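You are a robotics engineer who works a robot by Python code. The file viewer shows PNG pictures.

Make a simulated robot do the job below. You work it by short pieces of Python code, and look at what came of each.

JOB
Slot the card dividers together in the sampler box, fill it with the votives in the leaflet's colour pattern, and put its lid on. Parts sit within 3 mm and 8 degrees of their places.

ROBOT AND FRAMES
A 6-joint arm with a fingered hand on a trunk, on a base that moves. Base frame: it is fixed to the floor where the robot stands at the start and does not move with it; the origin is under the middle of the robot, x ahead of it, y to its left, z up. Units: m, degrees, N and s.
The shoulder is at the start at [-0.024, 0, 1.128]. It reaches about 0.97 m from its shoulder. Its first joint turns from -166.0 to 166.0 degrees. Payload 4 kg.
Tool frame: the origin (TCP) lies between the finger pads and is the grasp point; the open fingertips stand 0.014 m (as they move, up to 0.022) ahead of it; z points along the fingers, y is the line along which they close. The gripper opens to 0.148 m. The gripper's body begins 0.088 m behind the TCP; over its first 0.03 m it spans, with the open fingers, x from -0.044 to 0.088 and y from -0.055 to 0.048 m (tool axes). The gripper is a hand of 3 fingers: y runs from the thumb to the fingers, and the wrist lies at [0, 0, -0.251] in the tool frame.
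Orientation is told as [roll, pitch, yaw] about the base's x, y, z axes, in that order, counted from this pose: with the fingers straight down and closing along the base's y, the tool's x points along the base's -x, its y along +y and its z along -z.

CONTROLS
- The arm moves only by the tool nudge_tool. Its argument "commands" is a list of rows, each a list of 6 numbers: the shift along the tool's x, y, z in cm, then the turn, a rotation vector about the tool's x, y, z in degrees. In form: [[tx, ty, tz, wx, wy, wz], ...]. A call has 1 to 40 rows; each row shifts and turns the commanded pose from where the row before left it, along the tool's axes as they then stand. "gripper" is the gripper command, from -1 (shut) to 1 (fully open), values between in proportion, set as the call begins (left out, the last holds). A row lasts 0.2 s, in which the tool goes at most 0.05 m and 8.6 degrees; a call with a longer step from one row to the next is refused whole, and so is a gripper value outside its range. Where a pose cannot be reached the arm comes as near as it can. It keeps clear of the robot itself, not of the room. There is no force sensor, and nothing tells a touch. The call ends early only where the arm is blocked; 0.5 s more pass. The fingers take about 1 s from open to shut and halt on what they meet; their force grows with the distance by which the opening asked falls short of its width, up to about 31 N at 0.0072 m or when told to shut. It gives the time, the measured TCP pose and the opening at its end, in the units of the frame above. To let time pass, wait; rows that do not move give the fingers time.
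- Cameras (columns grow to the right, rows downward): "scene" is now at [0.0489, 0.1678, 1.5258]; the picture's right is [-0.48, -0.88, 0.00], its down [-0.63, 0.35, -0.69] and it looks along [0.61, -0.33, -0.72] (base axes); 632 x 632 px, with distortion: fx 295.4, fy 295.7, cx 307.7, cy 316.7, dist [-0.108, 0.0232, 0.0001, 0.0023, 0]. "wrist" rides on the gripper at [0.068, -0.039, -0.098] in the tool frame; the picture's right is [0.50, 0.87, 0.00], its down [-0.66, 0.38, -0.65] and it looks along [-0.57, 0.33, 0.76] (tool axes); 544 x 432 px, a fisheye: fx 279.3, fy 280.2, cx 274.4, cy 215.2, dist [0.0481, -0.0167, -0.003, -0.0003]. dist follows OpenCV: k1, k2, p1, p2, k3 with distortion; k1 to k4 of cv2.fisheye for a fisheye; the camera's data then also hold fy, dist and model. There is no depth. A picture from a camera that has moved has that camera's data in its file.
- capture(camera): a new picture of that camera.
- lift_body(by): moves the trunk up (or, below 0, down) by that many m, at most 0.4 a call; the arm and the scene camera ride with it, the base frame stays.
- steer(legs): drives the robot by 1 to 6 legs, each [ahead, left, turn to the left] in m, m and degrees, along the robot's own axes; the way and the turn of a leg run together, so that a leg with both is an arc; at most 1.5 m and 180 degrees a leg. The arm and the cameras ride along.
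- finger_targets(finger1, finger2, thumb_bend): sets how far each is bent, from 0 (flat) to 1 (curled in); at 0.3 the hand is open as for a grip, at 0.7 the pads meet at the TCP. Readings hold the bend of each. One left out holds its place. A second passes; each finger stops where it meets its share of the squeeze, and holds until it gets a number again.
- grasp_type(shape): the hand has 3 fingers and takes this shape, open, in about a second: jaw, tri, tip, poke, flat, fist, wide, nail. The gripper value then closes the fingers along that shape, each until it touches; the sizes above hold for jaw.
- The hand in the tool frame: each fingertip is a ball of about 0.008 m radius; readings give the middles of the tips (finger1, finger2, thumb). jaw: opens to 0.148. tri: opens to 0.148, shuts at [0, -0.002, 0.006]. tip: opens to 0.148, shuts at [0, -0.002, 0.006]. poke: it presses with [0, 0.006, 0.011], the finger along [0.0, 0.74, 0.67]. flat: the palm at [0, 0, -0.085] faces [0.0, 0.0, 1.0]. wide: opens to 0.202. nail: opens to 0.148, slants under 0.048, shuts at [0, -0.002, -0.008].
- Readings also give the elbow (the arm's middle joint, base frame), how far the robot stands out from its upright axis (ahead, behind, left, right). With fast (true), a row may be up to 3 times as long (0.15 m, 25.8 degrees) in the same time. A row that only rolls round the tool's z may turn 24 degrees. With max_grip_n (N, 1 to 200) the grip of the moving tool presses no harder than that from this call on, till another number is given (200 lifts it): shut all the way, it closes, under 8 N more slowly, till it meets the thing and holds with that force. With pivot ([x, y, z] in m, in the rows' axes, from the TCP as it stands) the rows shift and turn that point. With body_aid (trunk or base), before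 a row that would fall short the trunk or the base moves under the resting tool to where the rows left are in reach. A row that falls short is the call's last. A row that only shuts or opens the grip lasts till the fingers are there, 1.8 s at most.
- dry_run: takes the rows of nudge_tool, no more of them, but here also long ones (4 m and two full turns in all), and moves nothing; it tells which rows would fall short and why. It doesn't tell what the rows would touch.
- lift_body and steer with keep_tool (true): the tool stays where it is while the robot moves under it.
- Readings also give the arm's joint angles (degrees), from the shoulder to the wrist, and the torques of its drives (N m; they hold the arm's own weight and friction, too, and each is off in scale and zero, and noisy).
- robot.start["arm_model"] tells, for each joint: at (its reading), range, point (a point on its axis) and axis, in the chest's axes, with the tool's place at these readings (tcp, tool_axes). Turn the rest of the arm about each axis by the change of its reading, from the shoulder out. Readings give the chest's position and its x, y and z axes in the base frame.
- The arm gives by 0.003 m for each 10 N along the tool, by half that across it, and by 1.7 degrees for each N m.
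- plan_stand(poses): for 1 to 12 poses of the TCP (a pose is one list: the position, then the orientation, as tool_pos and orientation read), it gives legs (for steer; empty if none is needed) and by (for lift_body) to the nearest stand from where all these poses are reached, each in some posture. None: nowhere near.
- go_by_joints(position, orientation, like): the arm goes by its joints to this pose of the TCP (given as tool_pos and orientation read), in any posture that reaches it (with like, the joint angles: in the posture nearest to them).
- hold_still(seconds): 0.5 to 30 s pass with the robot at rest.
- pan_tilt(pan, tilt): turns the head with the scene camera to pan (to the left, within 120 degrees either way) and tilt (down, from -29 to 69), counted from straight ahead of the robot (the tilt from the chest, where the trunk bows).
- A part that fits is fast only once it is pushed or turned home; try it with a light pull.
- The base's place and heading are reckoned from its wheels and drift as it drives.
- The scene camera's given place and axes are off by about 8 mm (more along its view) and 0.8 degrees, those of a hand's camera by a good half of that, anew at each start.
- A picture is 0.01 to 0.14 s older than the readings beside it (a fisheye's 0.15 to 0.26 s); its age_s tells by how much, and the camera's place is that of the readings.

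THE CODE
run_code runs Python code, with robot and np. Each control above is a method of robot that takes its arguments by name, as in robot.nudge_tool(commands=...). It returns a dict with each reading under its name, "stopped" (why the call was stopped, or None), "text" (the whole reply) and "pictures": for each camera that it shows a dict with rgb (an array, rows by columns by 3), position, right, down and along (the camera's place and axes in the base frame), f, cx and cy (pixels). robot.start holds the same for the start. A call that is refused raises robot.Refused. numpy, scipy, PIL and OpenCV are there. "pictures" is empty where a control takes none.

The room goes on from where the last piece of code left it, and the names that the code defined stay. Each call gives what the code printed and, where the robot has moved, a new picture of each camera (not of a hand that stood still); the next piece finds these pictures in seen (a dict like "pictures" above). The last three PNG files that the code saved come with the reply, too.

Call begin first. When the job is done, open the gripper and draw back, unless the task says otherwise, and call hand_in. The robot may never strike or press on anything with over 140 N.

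Request:
begin()

```text
The code runs in /workdir/runs/start0.
clock: 0.0
tool_pos: [0.1428, -0.2686, 1.0769]
orientation: [0.0, -0.1, 0.0]
gripper_width: 0.1479
shape: jaw
bend: [0.3, 0.3, 0.3]
fingertips: [[0.0712, 0.0407, 0.0061], [-0.0704, 0.0407, 0.0055], [0.0001, -0.0815, 0.0063]]
joint angles: [62.5, -6.9, 0.0, 130.0, 8.3, 53.7, -157.2]
joint torques: [0.69, -7.84, 0.06, -5.35, -0.04, 0.04, -0.12]
elbow: [0.0234, 0.0049, 1.502]
trunk travel left (down, up): [-0.277, 0.04]
robot x, y, heading: [0.002, 0.0004, -0.1]
stands out: [0.26, 0.276, 0.359, 0.36]
chest position: [-0.0539, 0.0002, 1.1314]
chest axes: [[0.9915, 0.0, -0.1302], [0.0, 1.0, 0.0], [0.1302, 0.0, 0.9915]]
head pan, tilt: [-28.8, 46.2]
at 0 s; pictures: scene, wrist
```

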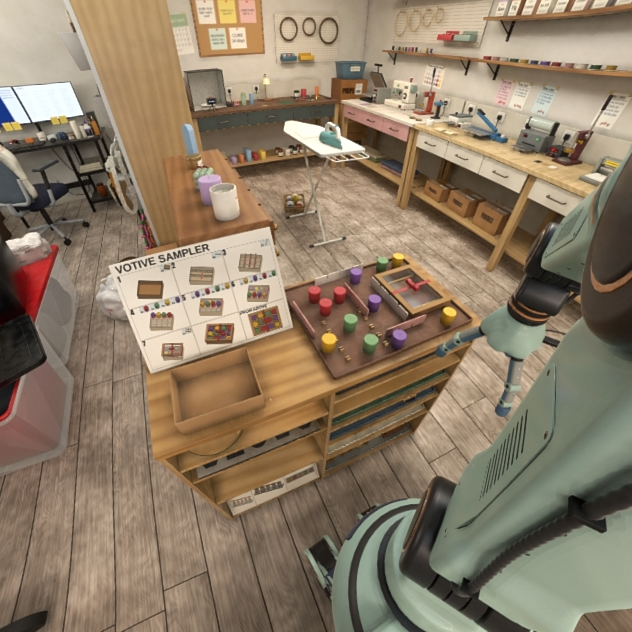

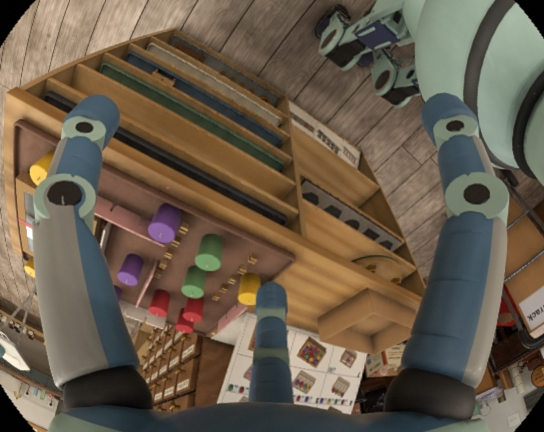

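```python
import cv2, json
from PIL import Image
print(robot.start.keys())
for k,v in robot.start.items():
    if k not in('pictures','text'): print(k,v)
for c,p in robot.start['pictures'].items():
    print(c,{k:v for k,v in p.items() if k!='rgb'})
im=robot.start['pictures']['scene']['rgb']
def crop(im,x0,y0,x1,y1,s,name):
    c=cv2.resize(im[y0:y1,x0:x1],None,fx=s,fy=s,interpolation=cv2.INTER_CUBIC)
    Image.fromarray(c).save(name)
crop(im,100,220,310,440,5,'a.png')
crop(im,275,235,485,390,5,'b.png')
```

```text
dict_keys(['stopped', 'text', 'clock', 'tool_pos', 'orientation', 'gripper_width', 'shape', 'bend', 'fingertips', 'joint angles', 'joint torques', 'elbow', 'trunk travel left (down, up)', 'robot x, y, heading', 'stands out', 'chest position', 'chest axes', 'head pan, tilt', 'pictures', 'arm_model'])
stopped None
clock 0.0
tool_pos [0.1428, -0.2686, 1.0769]
orientation [0.0, -0.1, 0.0]
gripper_width 0.1479
shape jaw
bend [0.3, 0.3, 0.3]
fingertips [[0.0712, 0.0407, 0.0061], [-0.0704, 0.0407, 0.0055], [0.0001, -0.0815, 0.0063]]
joint angles [62.5, -6.9, 0.0, 130.0, 8.3, 53.7, -157.2]
joint torques [0.69, -7.84, 0.06, -5.35, -0.04, 0.04, -0.12]
elbow [0.0234, 0.0049, 1.502]
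trunk travel left (down, up) [-0.277, 0.04]
robot x, y, heading [0.002, 0.0004, -0.1]
stands out [0.26, 0.276, 0.359, 0.36]
chest position [-0.0539, 0.0002, 1.1314]
chest axes [[0.9915, 0.0, -0.1302], [0.0, 1.0, 0.0], [0.1302, 0.0, 0.9915]]
head pan, tilt [-28.8, 46.2]
arm_model {'at': [62.5, -6.91, 0.0, 130.04, 8.26, 53.67, -157.22], 'range': [[-164.0, 164.0], [-84.0, 118.0], [0.0, 0.0], [2.0, 147.0], [-164.0, 164.0], [-115.0, 115.0], [-172.0, 172.0]], 'point': [[0.03, 0.0, -0.1675], [0.03, 0.0, 0.0], [0.0238, 0.012, 0.1115], [0.0266, 0.0065, 0.3763], [0.079, -0.0941, 0.3477], [0.1699, -0.2687, 0.2192], [0.179, -0.2687, 0.1498]], 'axis': [[0.0, 0.0, -1.0], [0.887, 0.4618, 0.0], [0.0, 0.0, 0.0], [0.887, 0.4618, 0.0], [0.3867, -0.7428, -0.5465], [0.914, 0.3874, 0.1203], [0.1305, -0.0001, -0.9914]], 'slides': [False, False, False, False, False, False, False], 'tcp': [0.2026, -0.2687, -0.0293], 'tool_axes': [[-0.9914, -0.0001, -0.1305], [-0.0001, 1.0, -0.0001], [0.1305, -0.0001, -0.9914]]}
scene {'position': array([0.0489, 0.1678, 1.5258]), 'right': array([-0.4815, -0.8765,  0.    ]), 'down': array([-0.6331,  0.3478, -0.6916]), 'along': array([ 0.6061, -0.333 , -0.7223]), 'f': 295.4, 'cx': 307.7, 'cy': 316.7, 'fy': 295.7, 'dist': array([-1.08e-01,  2.32e-02,  1.00e-04,  2.30e-03,  0.00e+00]), 'model': 'radial', 'age_s': 0.106}
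wrist {'position': array([ 0.0743, -0.3074,  1.1747]), 'right': array([-0.4997,  0.8662,  0.0017]), 'down': array([0.6556, 0.3769, 0.6543]), 'along': array([ 0.5661,  0.328 , -0.7563]), 'f': 279.3, 'cx': 274.4, 'cy': 215.2, 'fy': 280.2, 'dist': array([ 0.0481, -0.0167, -0.003 , -0.0003]), 'model': 'fisheye', 'age_s': 0.213}
at 0 s; pictures: a.png, b.png
```

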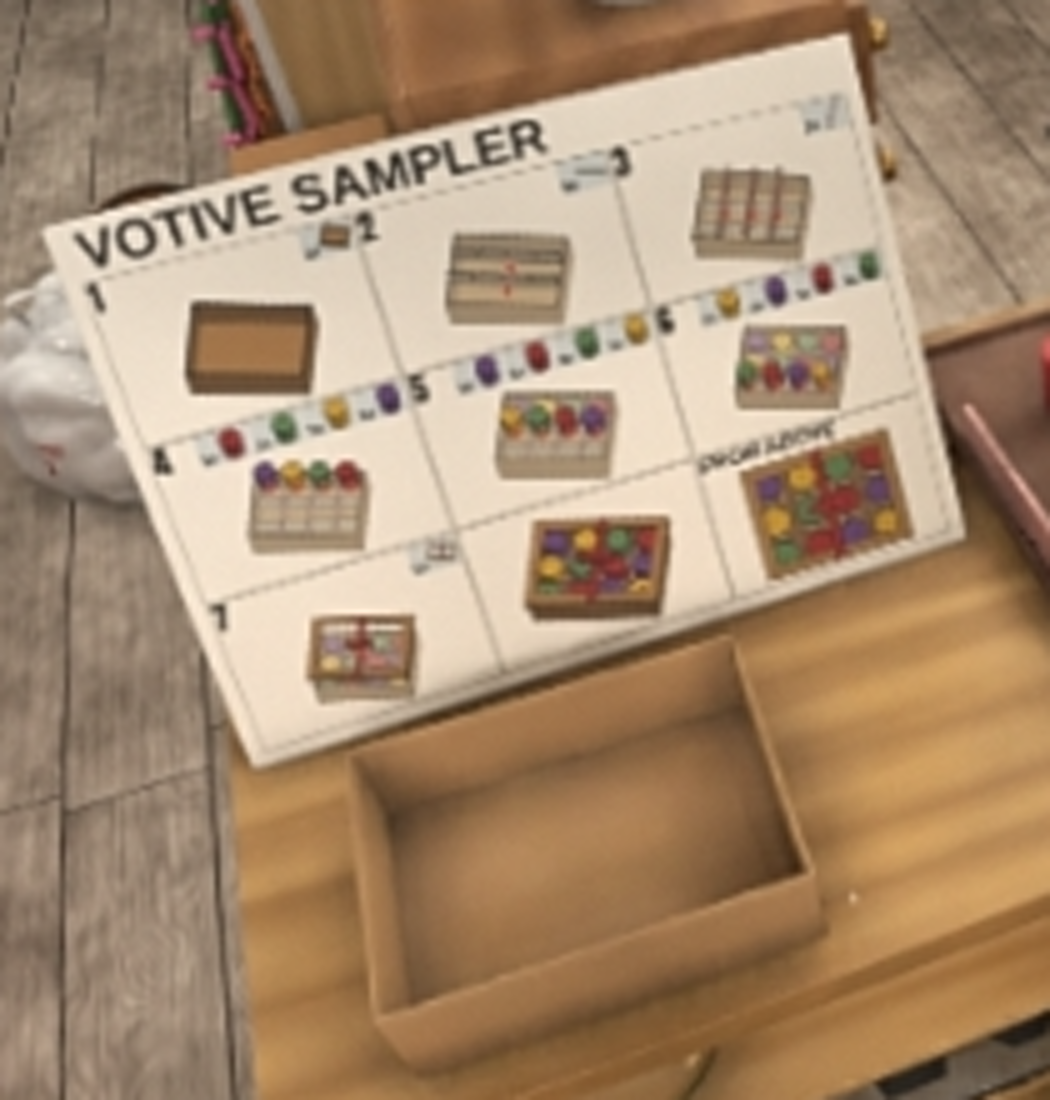

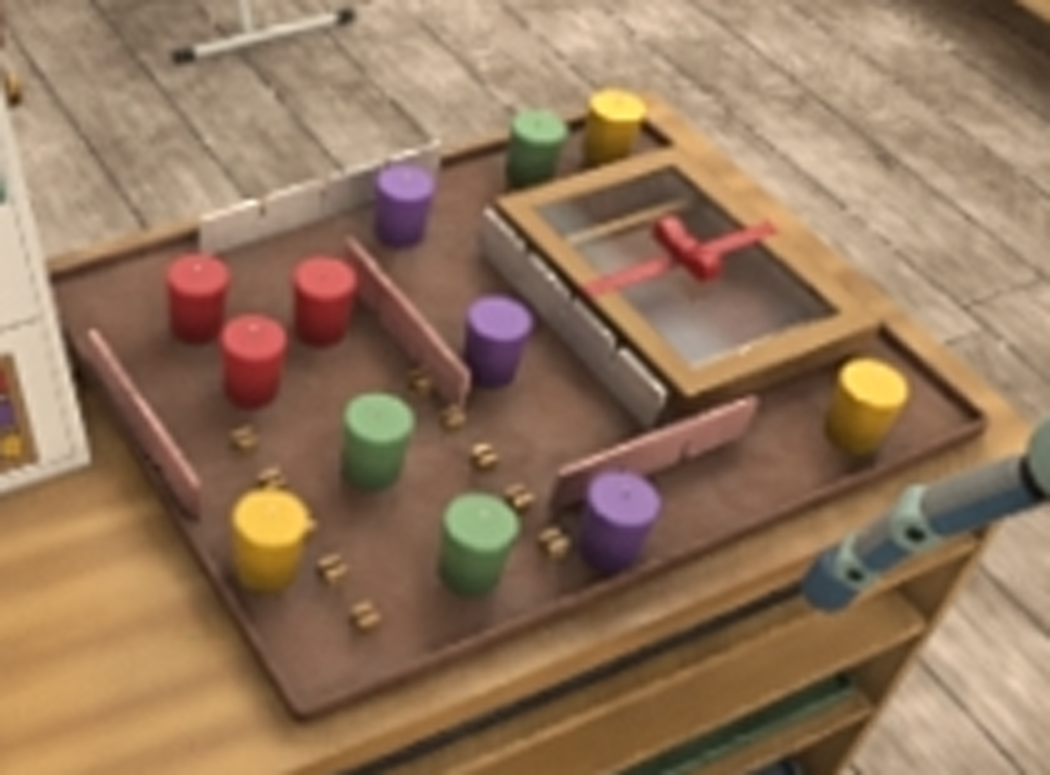

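```python
lib = r'''
import numpy as np, cv2, pickle, os
from PIL import Image, ImageDraw
from scipy.spatial.transform import Rotation as Rot
from scipy.optimize import least_squares
np.set_printoptions(precision=4,suppress=True,linewidth=150)
R0=np.diag([-1.,1,-1])
def o2R(o): return Rot.from_euler('xyz',o,degrees=True).as_matrix()@R0
def R2o(R): return Rot.from_matrix(R@R0.T).as_euler('xyz',degrees=True)
def camR(p):
    M=np.array([p['right'],p['down'],p['along']]).T
    u,s,vt=np.linalg.svd(M); return u@vt
def K(p): return np.array([[p['f'],0,p['cx']],[0,p['fy'],p['cy']],[0,0,1.]])
def rayc(p,uv):
    uv=np.array(uv,float).reshape(-1,2)
    if p['model']=='fisheye':
        x=(uv[:,0]-p['cx'])/p['f']; y=(uv[:,1]-p['cy'])/p['fy']
        rd=np.hypot(x,y)+1e-12; th=rd.copy(); k=p['dist']
        for i in range(20):
            f=th*(1+k[0]*th**2+k[1]*th**4+k[2]*th**6+k[3]*th**8)-rd
            df=1+3*k[0]*th**2+5*k[1]*th**4+7*k[2]*th**6+9*k[3]*th**8
            th-=f/df
        return np.c_[np.sin(th)*x/rd,np.sin(th)*y/rd,np.cos(th)]
    n=cv2.undistortPointsIter(uv.reshape(-1,1,2),K(p),np.array(p['dist']),None,None,(3,100,1e-9)).reshape(-1,2)
    d=np.c_[n,np.ones(len(n))]; return d/np.linalg.norm(d,axis=1)[:,None]
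def ray(p,uv): return rayc(p,uv)@camR(p).T
def projc(p,X):
    if p['model']=='fisheye':
        r=np.hypot(X[:,0],X[:,1])+1e-12; th=np.arctan2(r,X[:,2]); k=p['dist']
        rd=th*(1+k[0]*th**2+k[1]*th**4+k[2]*th**6+k[3]*th**8)
        return np.c_[p['f']*rd*X[:,0]/r+p['cx'],p['fy']*rd*X[:,1]/r+p['cy']]
    k=p['dist']; x=X[:,0]/X[:,2]; y=X[:,1]/X[:,2]; r2=x*x+y*y
    g=1+k[0]*r2+k[1]*r2**2+k[4]*r2**3
    return np.c_[p['f']*(x*g+2*k[2]*x*y+k[3]*(r2+2*x*x))+p['cx'],p['fy']*(y*g+k[2]*(r2+2*y*y)+2*k[3]*x*y)+p['cy']]
def proj(p,X):
    X=np.array(X,float).reshape(-1,3)
    return projc(p,(X-p['position'])@camR(p))
def onz(p,uv,z):
    d=ray(p,uv); t=(z-p['position'][2])/d[:,2]
    return np.squeeze(p['position']+d*t[:,None])
def tri(obs):
    A=np.zeros((3,3));b=np.zeros(3)
    for p,uv in obs:
        d=ray(p,uv)[0]; M=np.eye(3)-np.outer(d,d); A+=M; b+=M@p['position']
    X=np.linalg.solve(A,b)
    return X,[float(np.round(np.linalg.norm(proj(p,X)[0]-uv),1)) for p,uv in obs]
def crop(im,x0,y0,x1,y1,s,name):
    c=cv2.resize(im[y0:y1,x0:x1],None,fx=s,fy=s,interpolation=cv2.INTER_CUBIC)
    Image.fromarray(c).save(name)
'''
open('lib0.py','w').write(lib); exec(lib)
S0=robot.start['pictures']['scene'];W0=robot.start['pictures']['wrist']
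print(tri([(S0,(335.6,378)),(W0,(296,256))]))
print(tri([(S0,(329,338)),(W0,(248,297))]))
print(tri([(S0,(472,319)),(W0,(17,121))]))
for z in (0.75,0.8):
  print(z,onz(S0,[(335.6,378),(472,319),(284,290),(402,254),(182,433),(265,405),(152,459),(150,373),(293,327)],z))
crop(W0['rgb'],0,60,440,420,2.5,'a.png')
```

```text
(array([ 0.3738, -0.0937,  0.862 ]), [1.3, 1.9])
(array([ 0.474 , -0.1323,  0.8999]), [0.4, 0.6])
(array([ 0.3557, -0.6169,  0.8413]), [0.4, 0.8])
0.75 [[ 0.4326 -0.1399  0.75  ]
 [ 0.3956 -0.7193  0.75  ]
 [ 0.8745 -0.1779  0.75  ]
 [ 0.8423 -0.7674  0.75  ]
 [ 0.4817  0.3204  0.75  ]
 [ 0.4531  0.0851  0.75  ]
 [ 0.4479  0.4099  0.75  ]
 [ 0.7247  0.3687  0.75  ]
 [ 0.6809 -0.1203  0.75  ]]
0.8 [[ 0.4079 -0.1201  0.8   ]
 [ 0.3733 -0.6621  0.8   ]
 [ 0.8213 -0.1556  0.8   ]
 [ 0.7912 -0.7071  0.8   ]
 [ 0.4538  0.3106  0.8   ]
 [ 0.4271  0.0904  0.8   ]
 [ 0.4222  0.3943  0.8   ]
 [ 0.6812  0.3558  0.8   ]
 [ 0.6401 -0.1018  0.8   ]]
at 0 s; pictures: a.png
```

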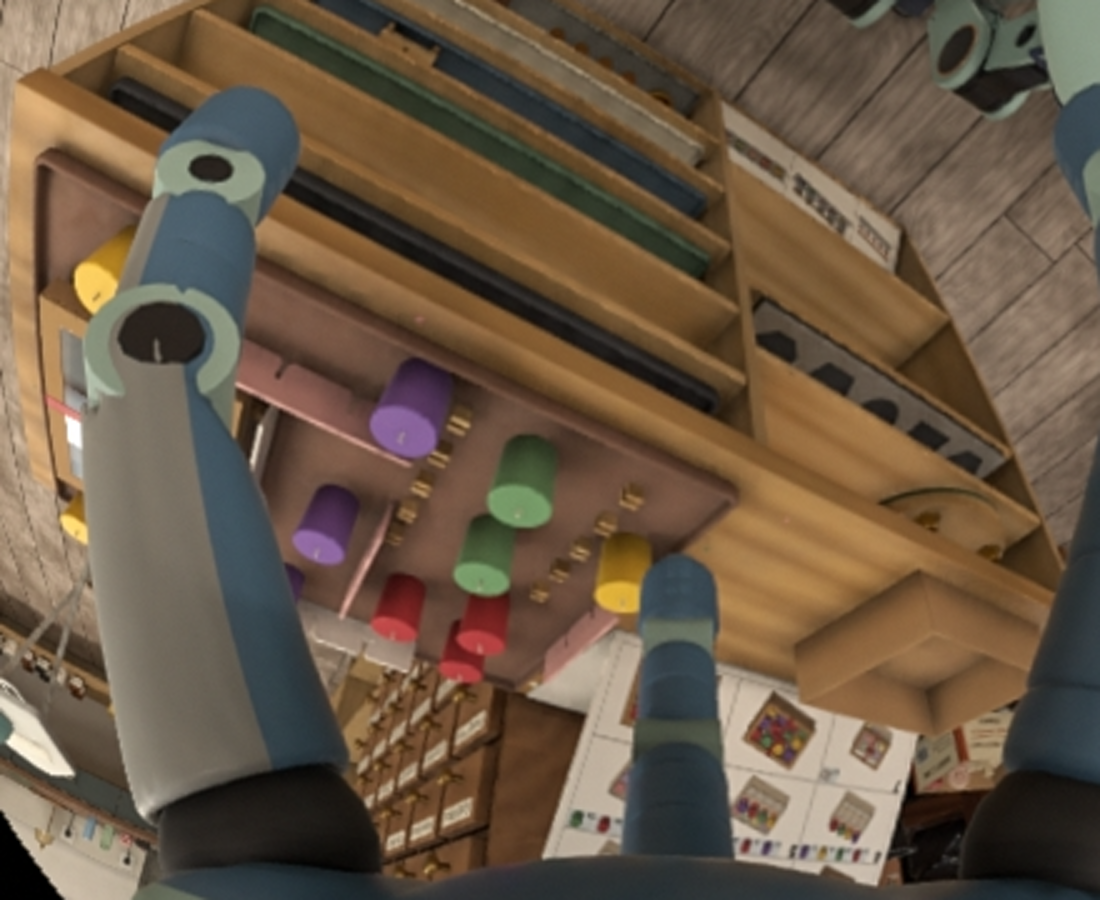

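```python
import time
lib1=r'''
LOG=[]
class St: pass
st=St()
def upd(r):
    st.r=r; st.p=np.array(r['tool_pos']); st.R=o2R(r['orientation']); st.w=r['gripper_width']
    if r.get('stopped'): print('STOPPED:',r['stopped'])
    return r
def sync(): st.cp=st.p.copy(); st.cR=st.R.copy()
def rows_to(p0,Ra,p1,Rb,step=0.04,ang=8.0,nmin=1):
    rv=Rot.from_matrix(Ra.T@Rb).as_rotvec()
    n=int(max(nmin,np.ceil(np.linalg.norm(p1-p0)/step-1e-9),np.ceil(np.degrees(np.linalg.norm(rv))/ang-1e-9)))
    rows=[];R=Ra.copy();d=(p1-p0)/n;dR=Rot.from_rotvec(rv/n).as_matrix()
    for i in range(n):
        rows.append([float(v) for v in np.r_[R.T@d*100,np.degrees(rv/n)]]); R=R@dR
    return rows
def asR(o):
    if o is None: return st.cR.copy()
    o=np.array(o,float)
    return o2R(o) if o.shape==(3,) else o
def show(r=None):
    r=r or st.r
    print('t',r['clock'],'p',st.p,'o',r['orientation'],'w',r['gripper_width'],'err mm',np.round((st.p-st.cp)*1000,1),'deg',np.round(np.degrees(Rot.from_matrix(st.R@st.cR.T).as_rotvec()),2),'q',r['joint angles'])
def move(p=None,o=None,step=0.04,ang=8.0,v=True,nmin=1,**kw):
    p=st.cp.copy() if p is None else np.array(p,float); R=asR(o)
    rows=rows_to(st.cp,st.cR,p,R,step,ang,nmin)
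    for i in range(0,len(rows),40):
        r=upd(robot.nudge_tool(commands=rows[i:i+40],**kw))
        if r['stopped']:
            print(r['text']); st.cp=p;st.cR=R; show(); sync(); raise RuntimeError('stopped')
    st.cp=p;st.cR=R
    if v: show()
    return r
def dry(p,o,p0=None,o0=None):
    rows=rows_to(st.cp,st.cR,np.array(p,float),asR(o),0.1,20)
    return robot.dry_run(commands=rows)['text']
PICS={}
def snap(name,cam='wrist'):
    r=robot.capture(camera=cam); p=r['pictures'][cam]
    if 'tool_pos' in r: upd(r)
    p=dict(p); p['tp']=st.p.copy(); p['tR']=st.R.copy(); p['rd']={k:v for k,v in st.r.items() if k not in('pictures','text')}
    PICS[name]=p; return p
def save(p,name,s=2):
    im=p['rgb'] if isinstance(p,dict) else p
    Image.fromarray(cv2.resize(im,None,fx=s,fy=s,interpolation=cv2.INTER_CUBIC)).save(name)
'''
open('lib1.py','w').write(lib1); exec(lib1)
upd(robot.start); sync()
print(tri([(S0,(293,327)),(W0,(247,312))]))
print(tri([(S0,(151,373)),(W0,(367,354))]))
print(dry([0.35,-0.4,1.15],[0,0,0]))
r=move([0.35,-0.4,1.15],[0,0,0])
print(r['text'])
```

```text
(array([ 0.5922, -0.0798,  0.8582]), [0.2, 0.2])
(array([0.62  , 0.3309, 0.8791]), [2.8, 2.5])
every row is in reach
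fingertips at the last pose, as now bent (base frame): [[0.28, -0.359, 1.143], [0.422, -0.359, 1.143], [0.351, -0.482, 1.143]]
t 1.9 p [ 0.3517 -0.3992  1.1482] o [0.1, 0.2, -0.1] w 0.1479 err mm [ 1.7  0.8 -1.8] deg [ 0.1  0.2 -0.1] q [49.8, 22.0, 0.0, 76.7, 5.8, 76.7, -141.0]
clock: 1.9
tool_pos: [0.3517, -0.3992, 1.1482]
orientation: [0.1, 0.2, -0.1]
gripper_width: 0.1479
shape: jaw
bend: [0.3, 0.3, 0.3]
fingertips: [[0.0712, 0.0407, 0.0061], [-0.0704, 0.0407, 0.0055], [0.0001, -0.0815, 0.0063]]
joint angles: [49.8, 22.0, 0.0, 76.7, 5.8, 76.7, -141.0]
joint torques: [2.34, -19.82, -0.06, -6.18, 0.04, 0.01, -0.1]
elbow: [0.1325, -0.1305, 1.4453]
joints allow a turn about the tool's z of: [310.0, -30.0]
trunk travel left (down, up): [-0.277, 0.04]
robot x, y, heading: [0.002, 0.0004, -0.1]
stands out: [0.434, 0.276, 0.359, 0.49]
chest position: [-0.0538, 0.0001, 1.1314]
chest axes: [[0.9915, 0.0, -0.1303], [0.0, 1.0, 0.0], [0.1303, 0.0, 0.9915]]
head pan, tilt: [-28.8, 46.2]
at 2 s; pictures: scene, wrist
```

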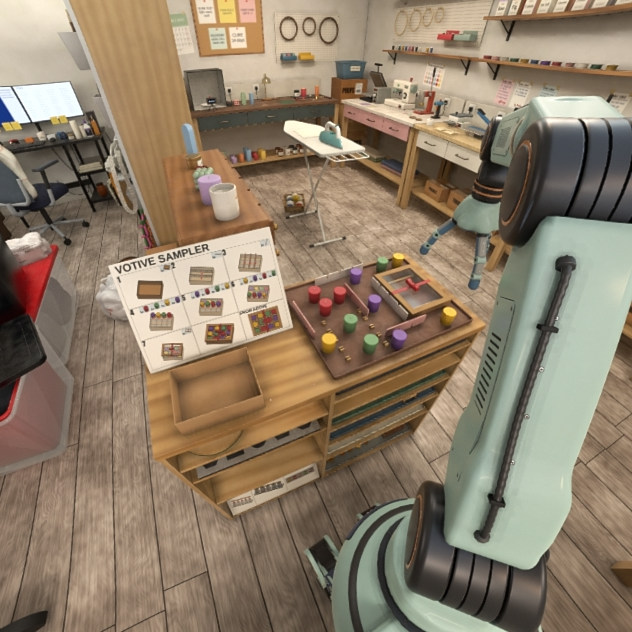

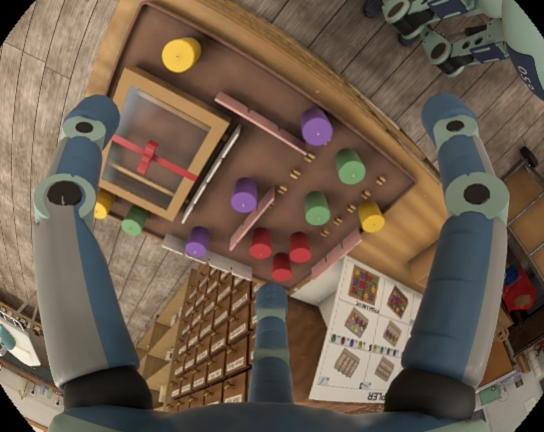

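```python
snap('t0')
print(dry([0.48,-0.42,1.03],[0,0,0]))
move([0.48,-0.42,1.03],[0,0,0]); robot.hold_still(seconds=0.5); save(snap('t1'),'a.png')
move([0.48,-0.28,1.03],[0,0,0]); robot.hold_still(seconds=0.5); save(snap('t2'),'b.png')
print({k:v for k,v in PICS['t2'].items() if k!='rgb'})
```

```text
every row is in reach
fingertips at the last pose, as now bent (base frame): [[0.41, -0.379, 1.023], [0.552, -0.379, 1.023], [0.481, -0.502, 1.023]]
t 3.4 p [ 0.4805 -0.4203  1.0273] o [0.1, 0.1, -0.1] w 0.1479 err mm [ 0.5 -0.3 -2.7] deg [ 0.1  0.1 -0.1] q [41.2, 45.1, 0.0, 54.7, 5.0, 74.8, -132.3]
t 5.2 p [ 0.4801 -0.2815  1.0286] o [-0.2, -0.1, 0.0] w 0.1479 err mm [ 0.1 -1.5 -1.4] deg [-0.2 -0.1 -0. ] q [30.3, 29.9, 0.0, 81.2, 4.1, 62.3, -122.0]
{'position': array([ 0.4122, -0.3211,  1.1279]), 'right': array([-0.4994,  0.8664, -0.0002]), 'down': array([0.6553, 0.3779, 0.654 ]), 'along': array([ 0.5666,  0.3265, -0.7565]), 'f': 279.3, 'cx': 274.4, 'cy': 215.2, 'fy': 280.2, 'dist': array([ 0.0481, -0.0167, -0.003 , -0.0003]), 'model': 'fisheye', 'age_s': 0.208, 'tp': array([ 0.4801, -0.2815,  1.0286]), 'tR': array([[-1.    ,  0.    ,  0.0017],
       [ 0.    ,  1.    , -0.0035],
       [-0.0017, -0.0035, -1.    ]]), 'rd': {'stopped': None, 'clock': 5.2, 'tool_pos': [0.4801, -0.2815, 1.0286], 'orientation': [-0.2, -0.1, 0.0], 'gripper_width': 0.1479, 'shape': 'jaw', 'bend': [0.3, 0.3, 0.3], 'fingertips': [[0.0712, 0.0407, 0.0061], [-0.0704, 0.0407, 0.0055], [0.0001, -0.0815, 0.0063]], 'joint angles': [30.3, 29.9, 0.0, 81.2, 4.1, 62.3, -122.0], 'joint torques': [1.87, -21.51, 0.06, -5.72, 0.05, 0.1, -0.14], 'elbow': [0.2039, -0.1122, 1.4096], "joints allow a turn about the tool's z of": [290.0, -50.0], 'trunk travel left (down, up)': [-0.277, 0.04], 'robot x, y, heading':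 [0.002, 0.0004, -0.1], 'stands out': [0.563, 0.277, 0.359, 0.372], 'chest position': [-0.0539, 0.0002, 1.1314], 'chest axes': [[0.9915, -0.0001, -0.1302], [0.0001, 1.0, 0.0001], [0.1302, -0.0001, 0.9915]], 'head pan, tilt': [-28.8, 46.2]}}
at 6 s; pictures: scene, wrist, a.png, b.png
```

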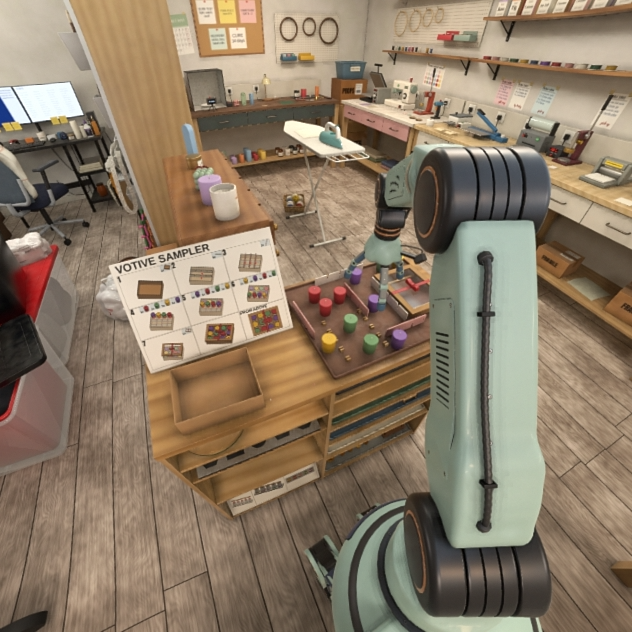

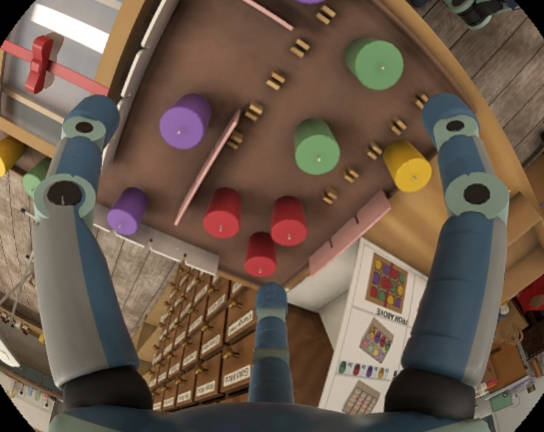

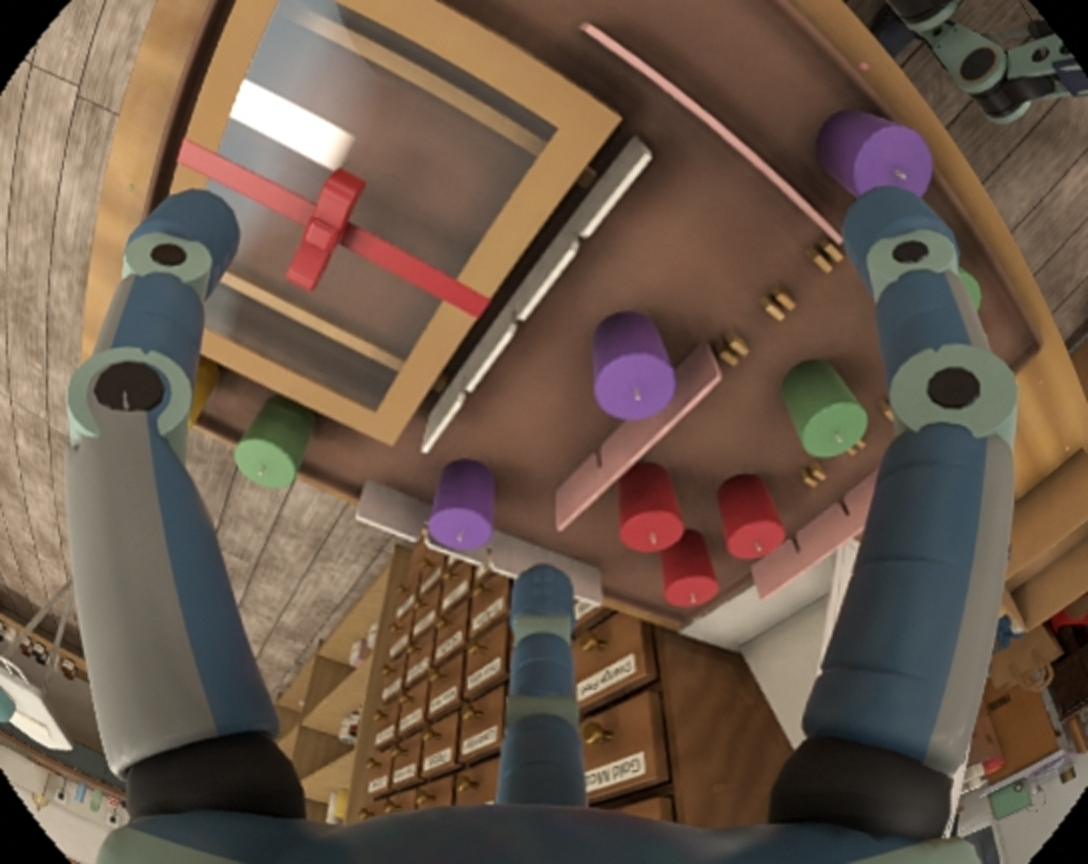

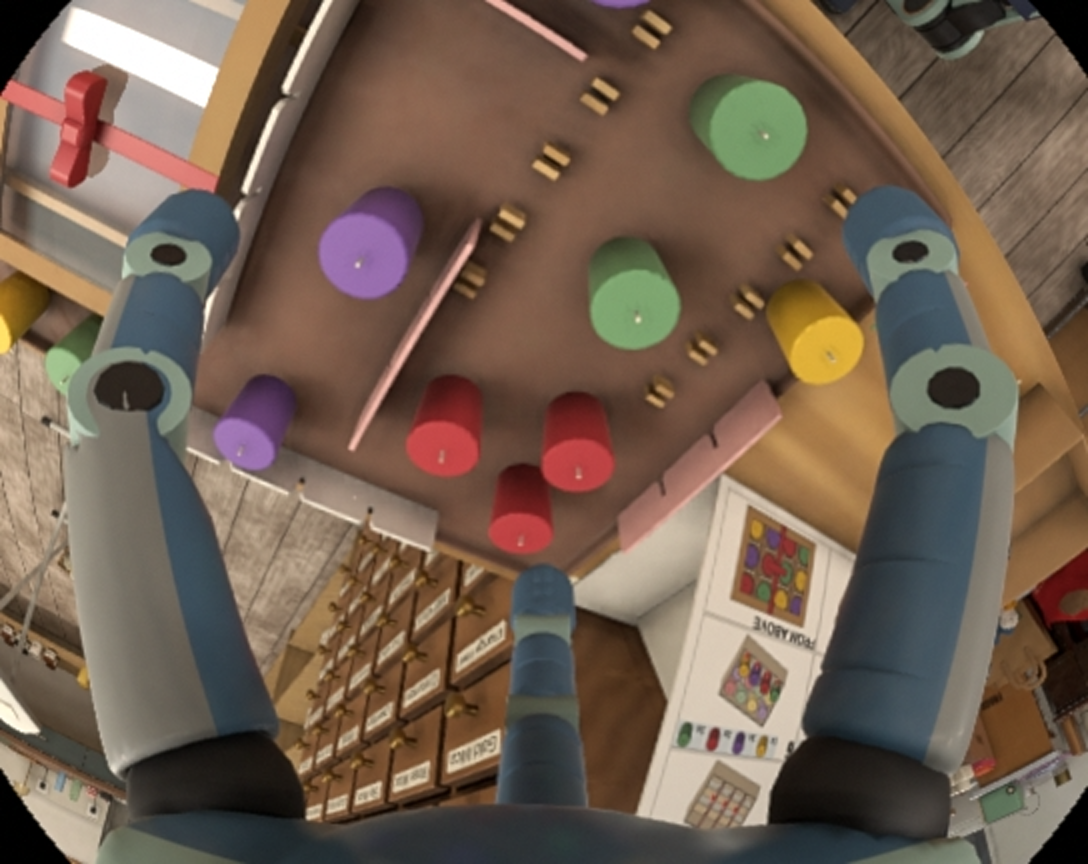

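```python
move([0.42,-0.15,1.10],[0,0,0]); robot.hold_still(seconds=0.5); snap('t3')
move([0.42,0.0,1.10],[0,0,-30]); robot.hold_still(seconds=0.5); save(snap('l1'),'a.png')
move([0.42,0.14,1.10],[0,0,-30]); robot.hold_still(seconds=0.5); save(snap('l2'),'b.png')
```

```text
t 6.9 p [ 0.4182 -0.1485  1.0992] o [-0.3, -0.1, 0.0] w 0.1479 err mm [-1.8  1.5 -0.8] deg [-0.3 -0.1 -0. ] q [19.8, 9.3, 0.0, 101.2, 2.7, 62.3, -110.9]
t 8.6 p [ 0.4195 -0.0003  1.0975] o [-0.1, -0.3, -30.0] w 0.1479 err mm [-0.5 -0.3 -2.5] deg [-0.24 -0.21 -0.  ] q [-0.1, 5.8, 0.0, 105.9, -0.3, 60.6, -59.8]
t 10.3 p [0.4219 0.1418 1.0979] o [-0.1, -0.3, -29.7] w 0.1479 err mm [ 1.9  1.8 -2.1] deg [-0.24 -0.21  0.3 ] q [-19.1, 9.5, 0.0, 101.0, -3.0, 62.4, -39.8]
at 11 s; pictures: scene, wrist, a.png, b.png
```

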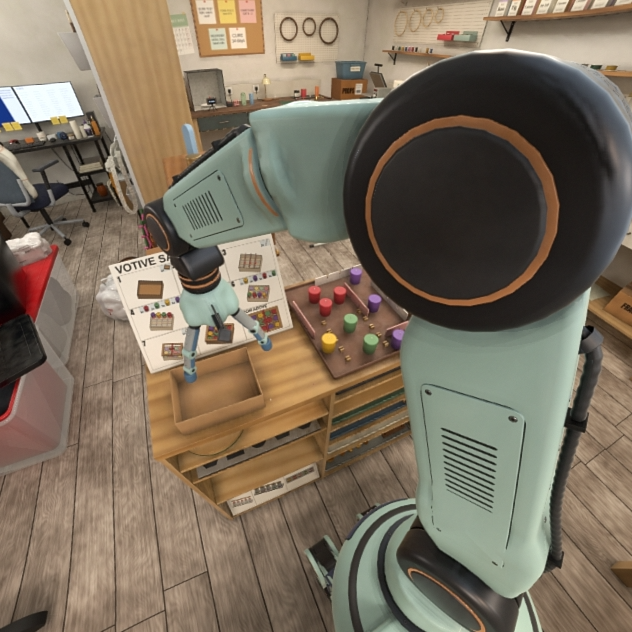

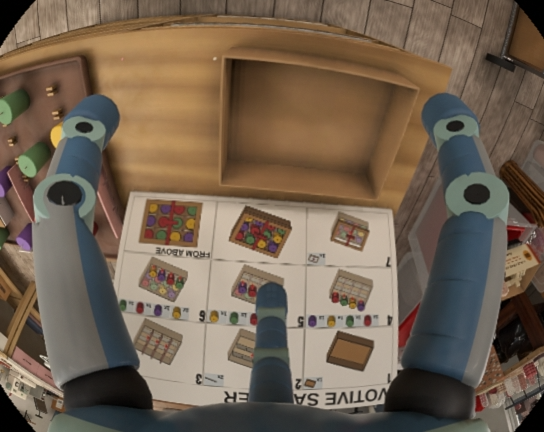

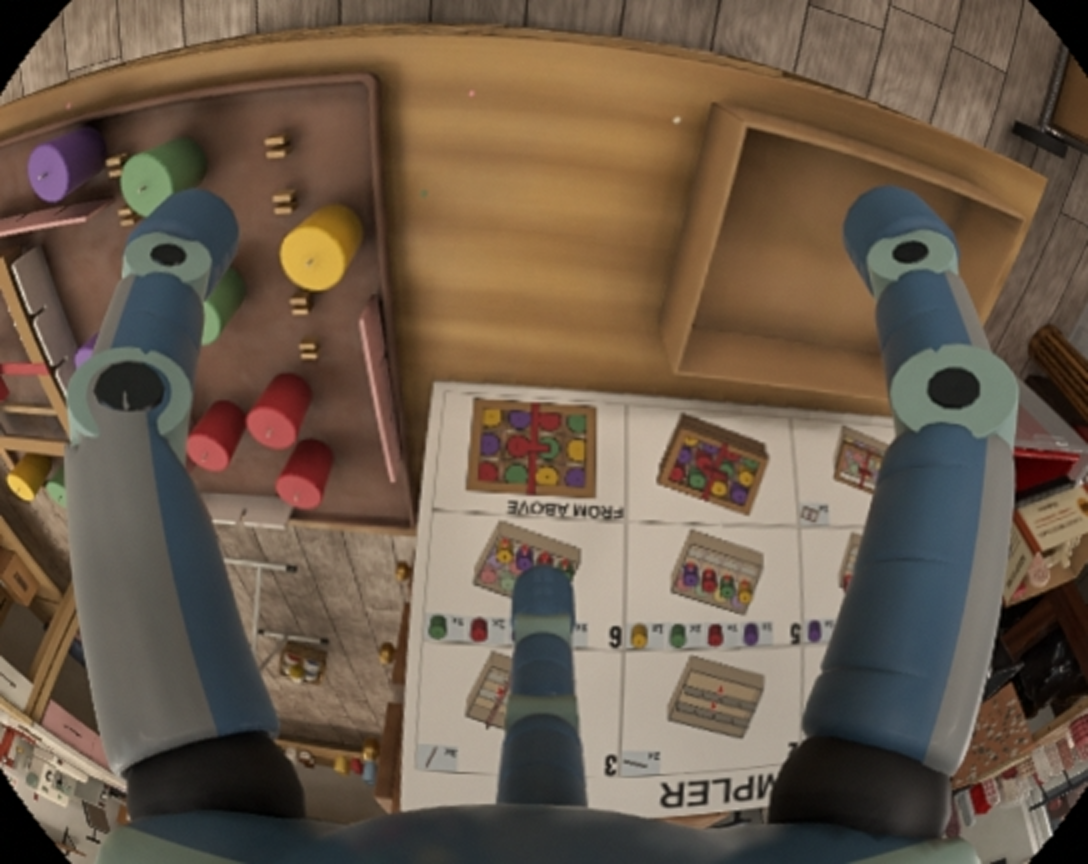

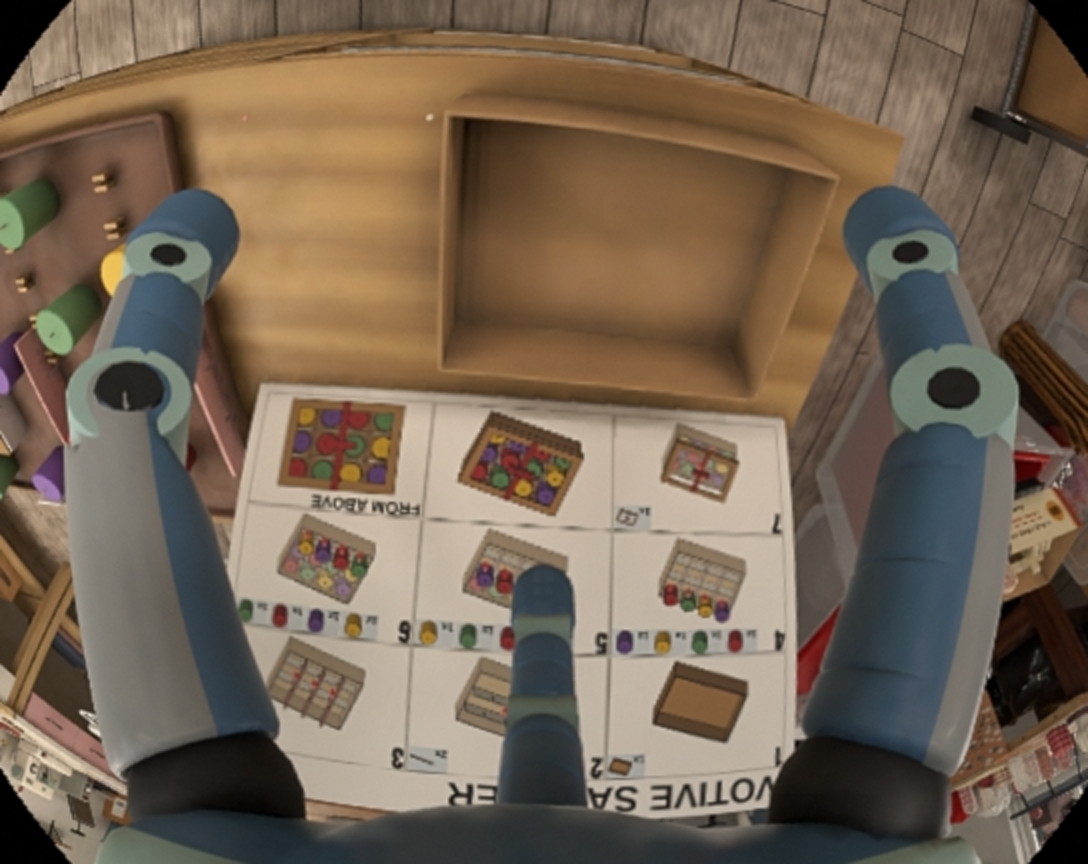

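```python
P=PICS
h=lambda x,y:((x-0.5)/2,(y-0.5)/2)
print('leaf BR',tri([(P['l1'],h(434,382)),(P['l2'],h(261,384)),(S0,(293,327))]))
print('leaf BL',tri([(P['l2'],h(785,419)),(S0,(151,373))]))
print('leaf x 2/3',tri([(P['l1'],h(623,775)),(P['l2'],h(409,771))]))
print('leaf 5/6',tri([(P['l1'],h(626,525)),(P['l2'],h(423,520))]))
print('leaf 1/2',tri([(P['l1'],h(626,650)),(P['l2'],h(413,647))]))
print('box near right',tri([(P['l1'],h(746,126)),(P['l2'],h(448,114))]))
print('box near left',tri([(P['l1'],h(1030,217)),(P['l2'],h(838,177))]))
print('box far right',tri([(P['l1'],h(676,373)),(P['l2'],h(439,369))]))
print('box far left',tri([(S0,(170,371)),(P['l2'],h(754,400))]))
print('speck',tri([(P['l1'],h(677,120)),(P['l2'],h(430,117))]))
print('speck',tri([(P['l1'],h(472,93)),(P['l2'],h(245,118))]))
```

```text
leaf BR (array([ 0.5771, -0.0797,  0.8733]), [3.6, 0.6, 2.1])
leaf BL (array([0.6182, 0.3352, 0.8674]), [1.4, 0.8])
leaf x 2/3 (array([0.7293, 0.049 , 1.0981]), [1.3, 1.3])
leaf 5/6 (array([0.6451, 0.0532, 0.9453]), [0.1, 0.1])
leaf 1/2 (array([0.6852, 0.051 , 1.0235]), [1.1, 1.1])
box near right (array([0.3849, 0.0938, 0.9191]), [0.0, 0.0])
box near left (array([0.4043, 0.2923, 0.923 ]), [0.9, 1.1])
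box far right (array([0.5329, 0.0757, 0.9206]), [0.3, 0.3])
box far left (array([0.5572, 0.277 , 0.9201]), [0.4, 0.8])
speck (array([0.3952, 0.0724, 0.8578]), [0.2, 0.2])
speck (array([ 0.3812, -0.0454,  0.8601]), [0.3, 0.3])
at 11 s; pictures: none, as the robot has not moved
```

```python
def rect(p,O,U,V,w,h_,res):
    # O centre, U right, V down; w,h in m; res m/px
    nx,ny=int(w/res),int(h_/res)
    a=(np.arange(nx)-nx/2)*res;b=(np.arange(ny)-ny/2)*res
    A,B=np.meshgrid(a,b)
    X=np.array(O)+A[...,None]*np.array(U)+B[...,None]*np.array(V)
    uv=proj(p,X.reshape(-1,3)).reshape(ny,nx,2).astype(np.float32)
    return cv2.remap(p['rgb'],uv[...,0],uv[...,1],cv2.INTER_CUBIC)
U=np.array([0.5771,-0.0797,0.87])-np.array([0.6182,0.3352,0.87]);U/=np.linalg.norm(U)
V=np.array([0.6451,0.0532,0.9453])-np.array([0.7293,0.049,1.0981]);V-=U*(V@U);V/=np.linalg.norm(V)
move([0.52,0.22,1.05],[0,0,-35]); robot.hold_still(seconds=0.5); snap('l3')
move([0.51,0.08,1.05],[0,0,-35]); robot.hold_still(seconds=0.5); snap('l4')
move([0.50,-0.03,1.02],[0,0,-35]); robot.hold_still(seconds=0.5); snap('l5')
for n,f in zip(['l3','l4','l5'],'abc'):
    Image.fromarray(rect(P[n],[0.675,0.12,0.99],U,V,0.44,0.32,0.00035)).save(f+'.png')
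```

```text
t 12.0 p [0.5193 0.222  1.0475] o [-0.1, -0.1, -35.0] w 0.1479 err mm [-0.7  2.  -2.5] deg [-0.14 -0.02 -0.  ] q [-23.2, 30.2, 0.0, 76.8, -3.3, 66.3, -30.6]
t 13.7 p [0.5107 0.0805 1.0509] o [0.3, -0.2, -34.9] w 0.1479 err mm [0.7 0.5 0.9] deg [ 0.13 -0.34  0.1 ] q [-9.0, 22.4, 0.0, 89.0, -1.2, 61.0, -45.6]
t 15.2 p [ 0.5011 -0.0281  1.0217] o [-0.1, 0.0, -34.9] w 0.1479 err mm [1.1 1.9 1.7] deg [-0.08  0.06  0.1 ] q [3.3, 22.2, 0.0, 94.4, 0.7, 55.9, -58.7]
at 16 s; pictures: scene, wrist, a.png, b.png, c.png
```

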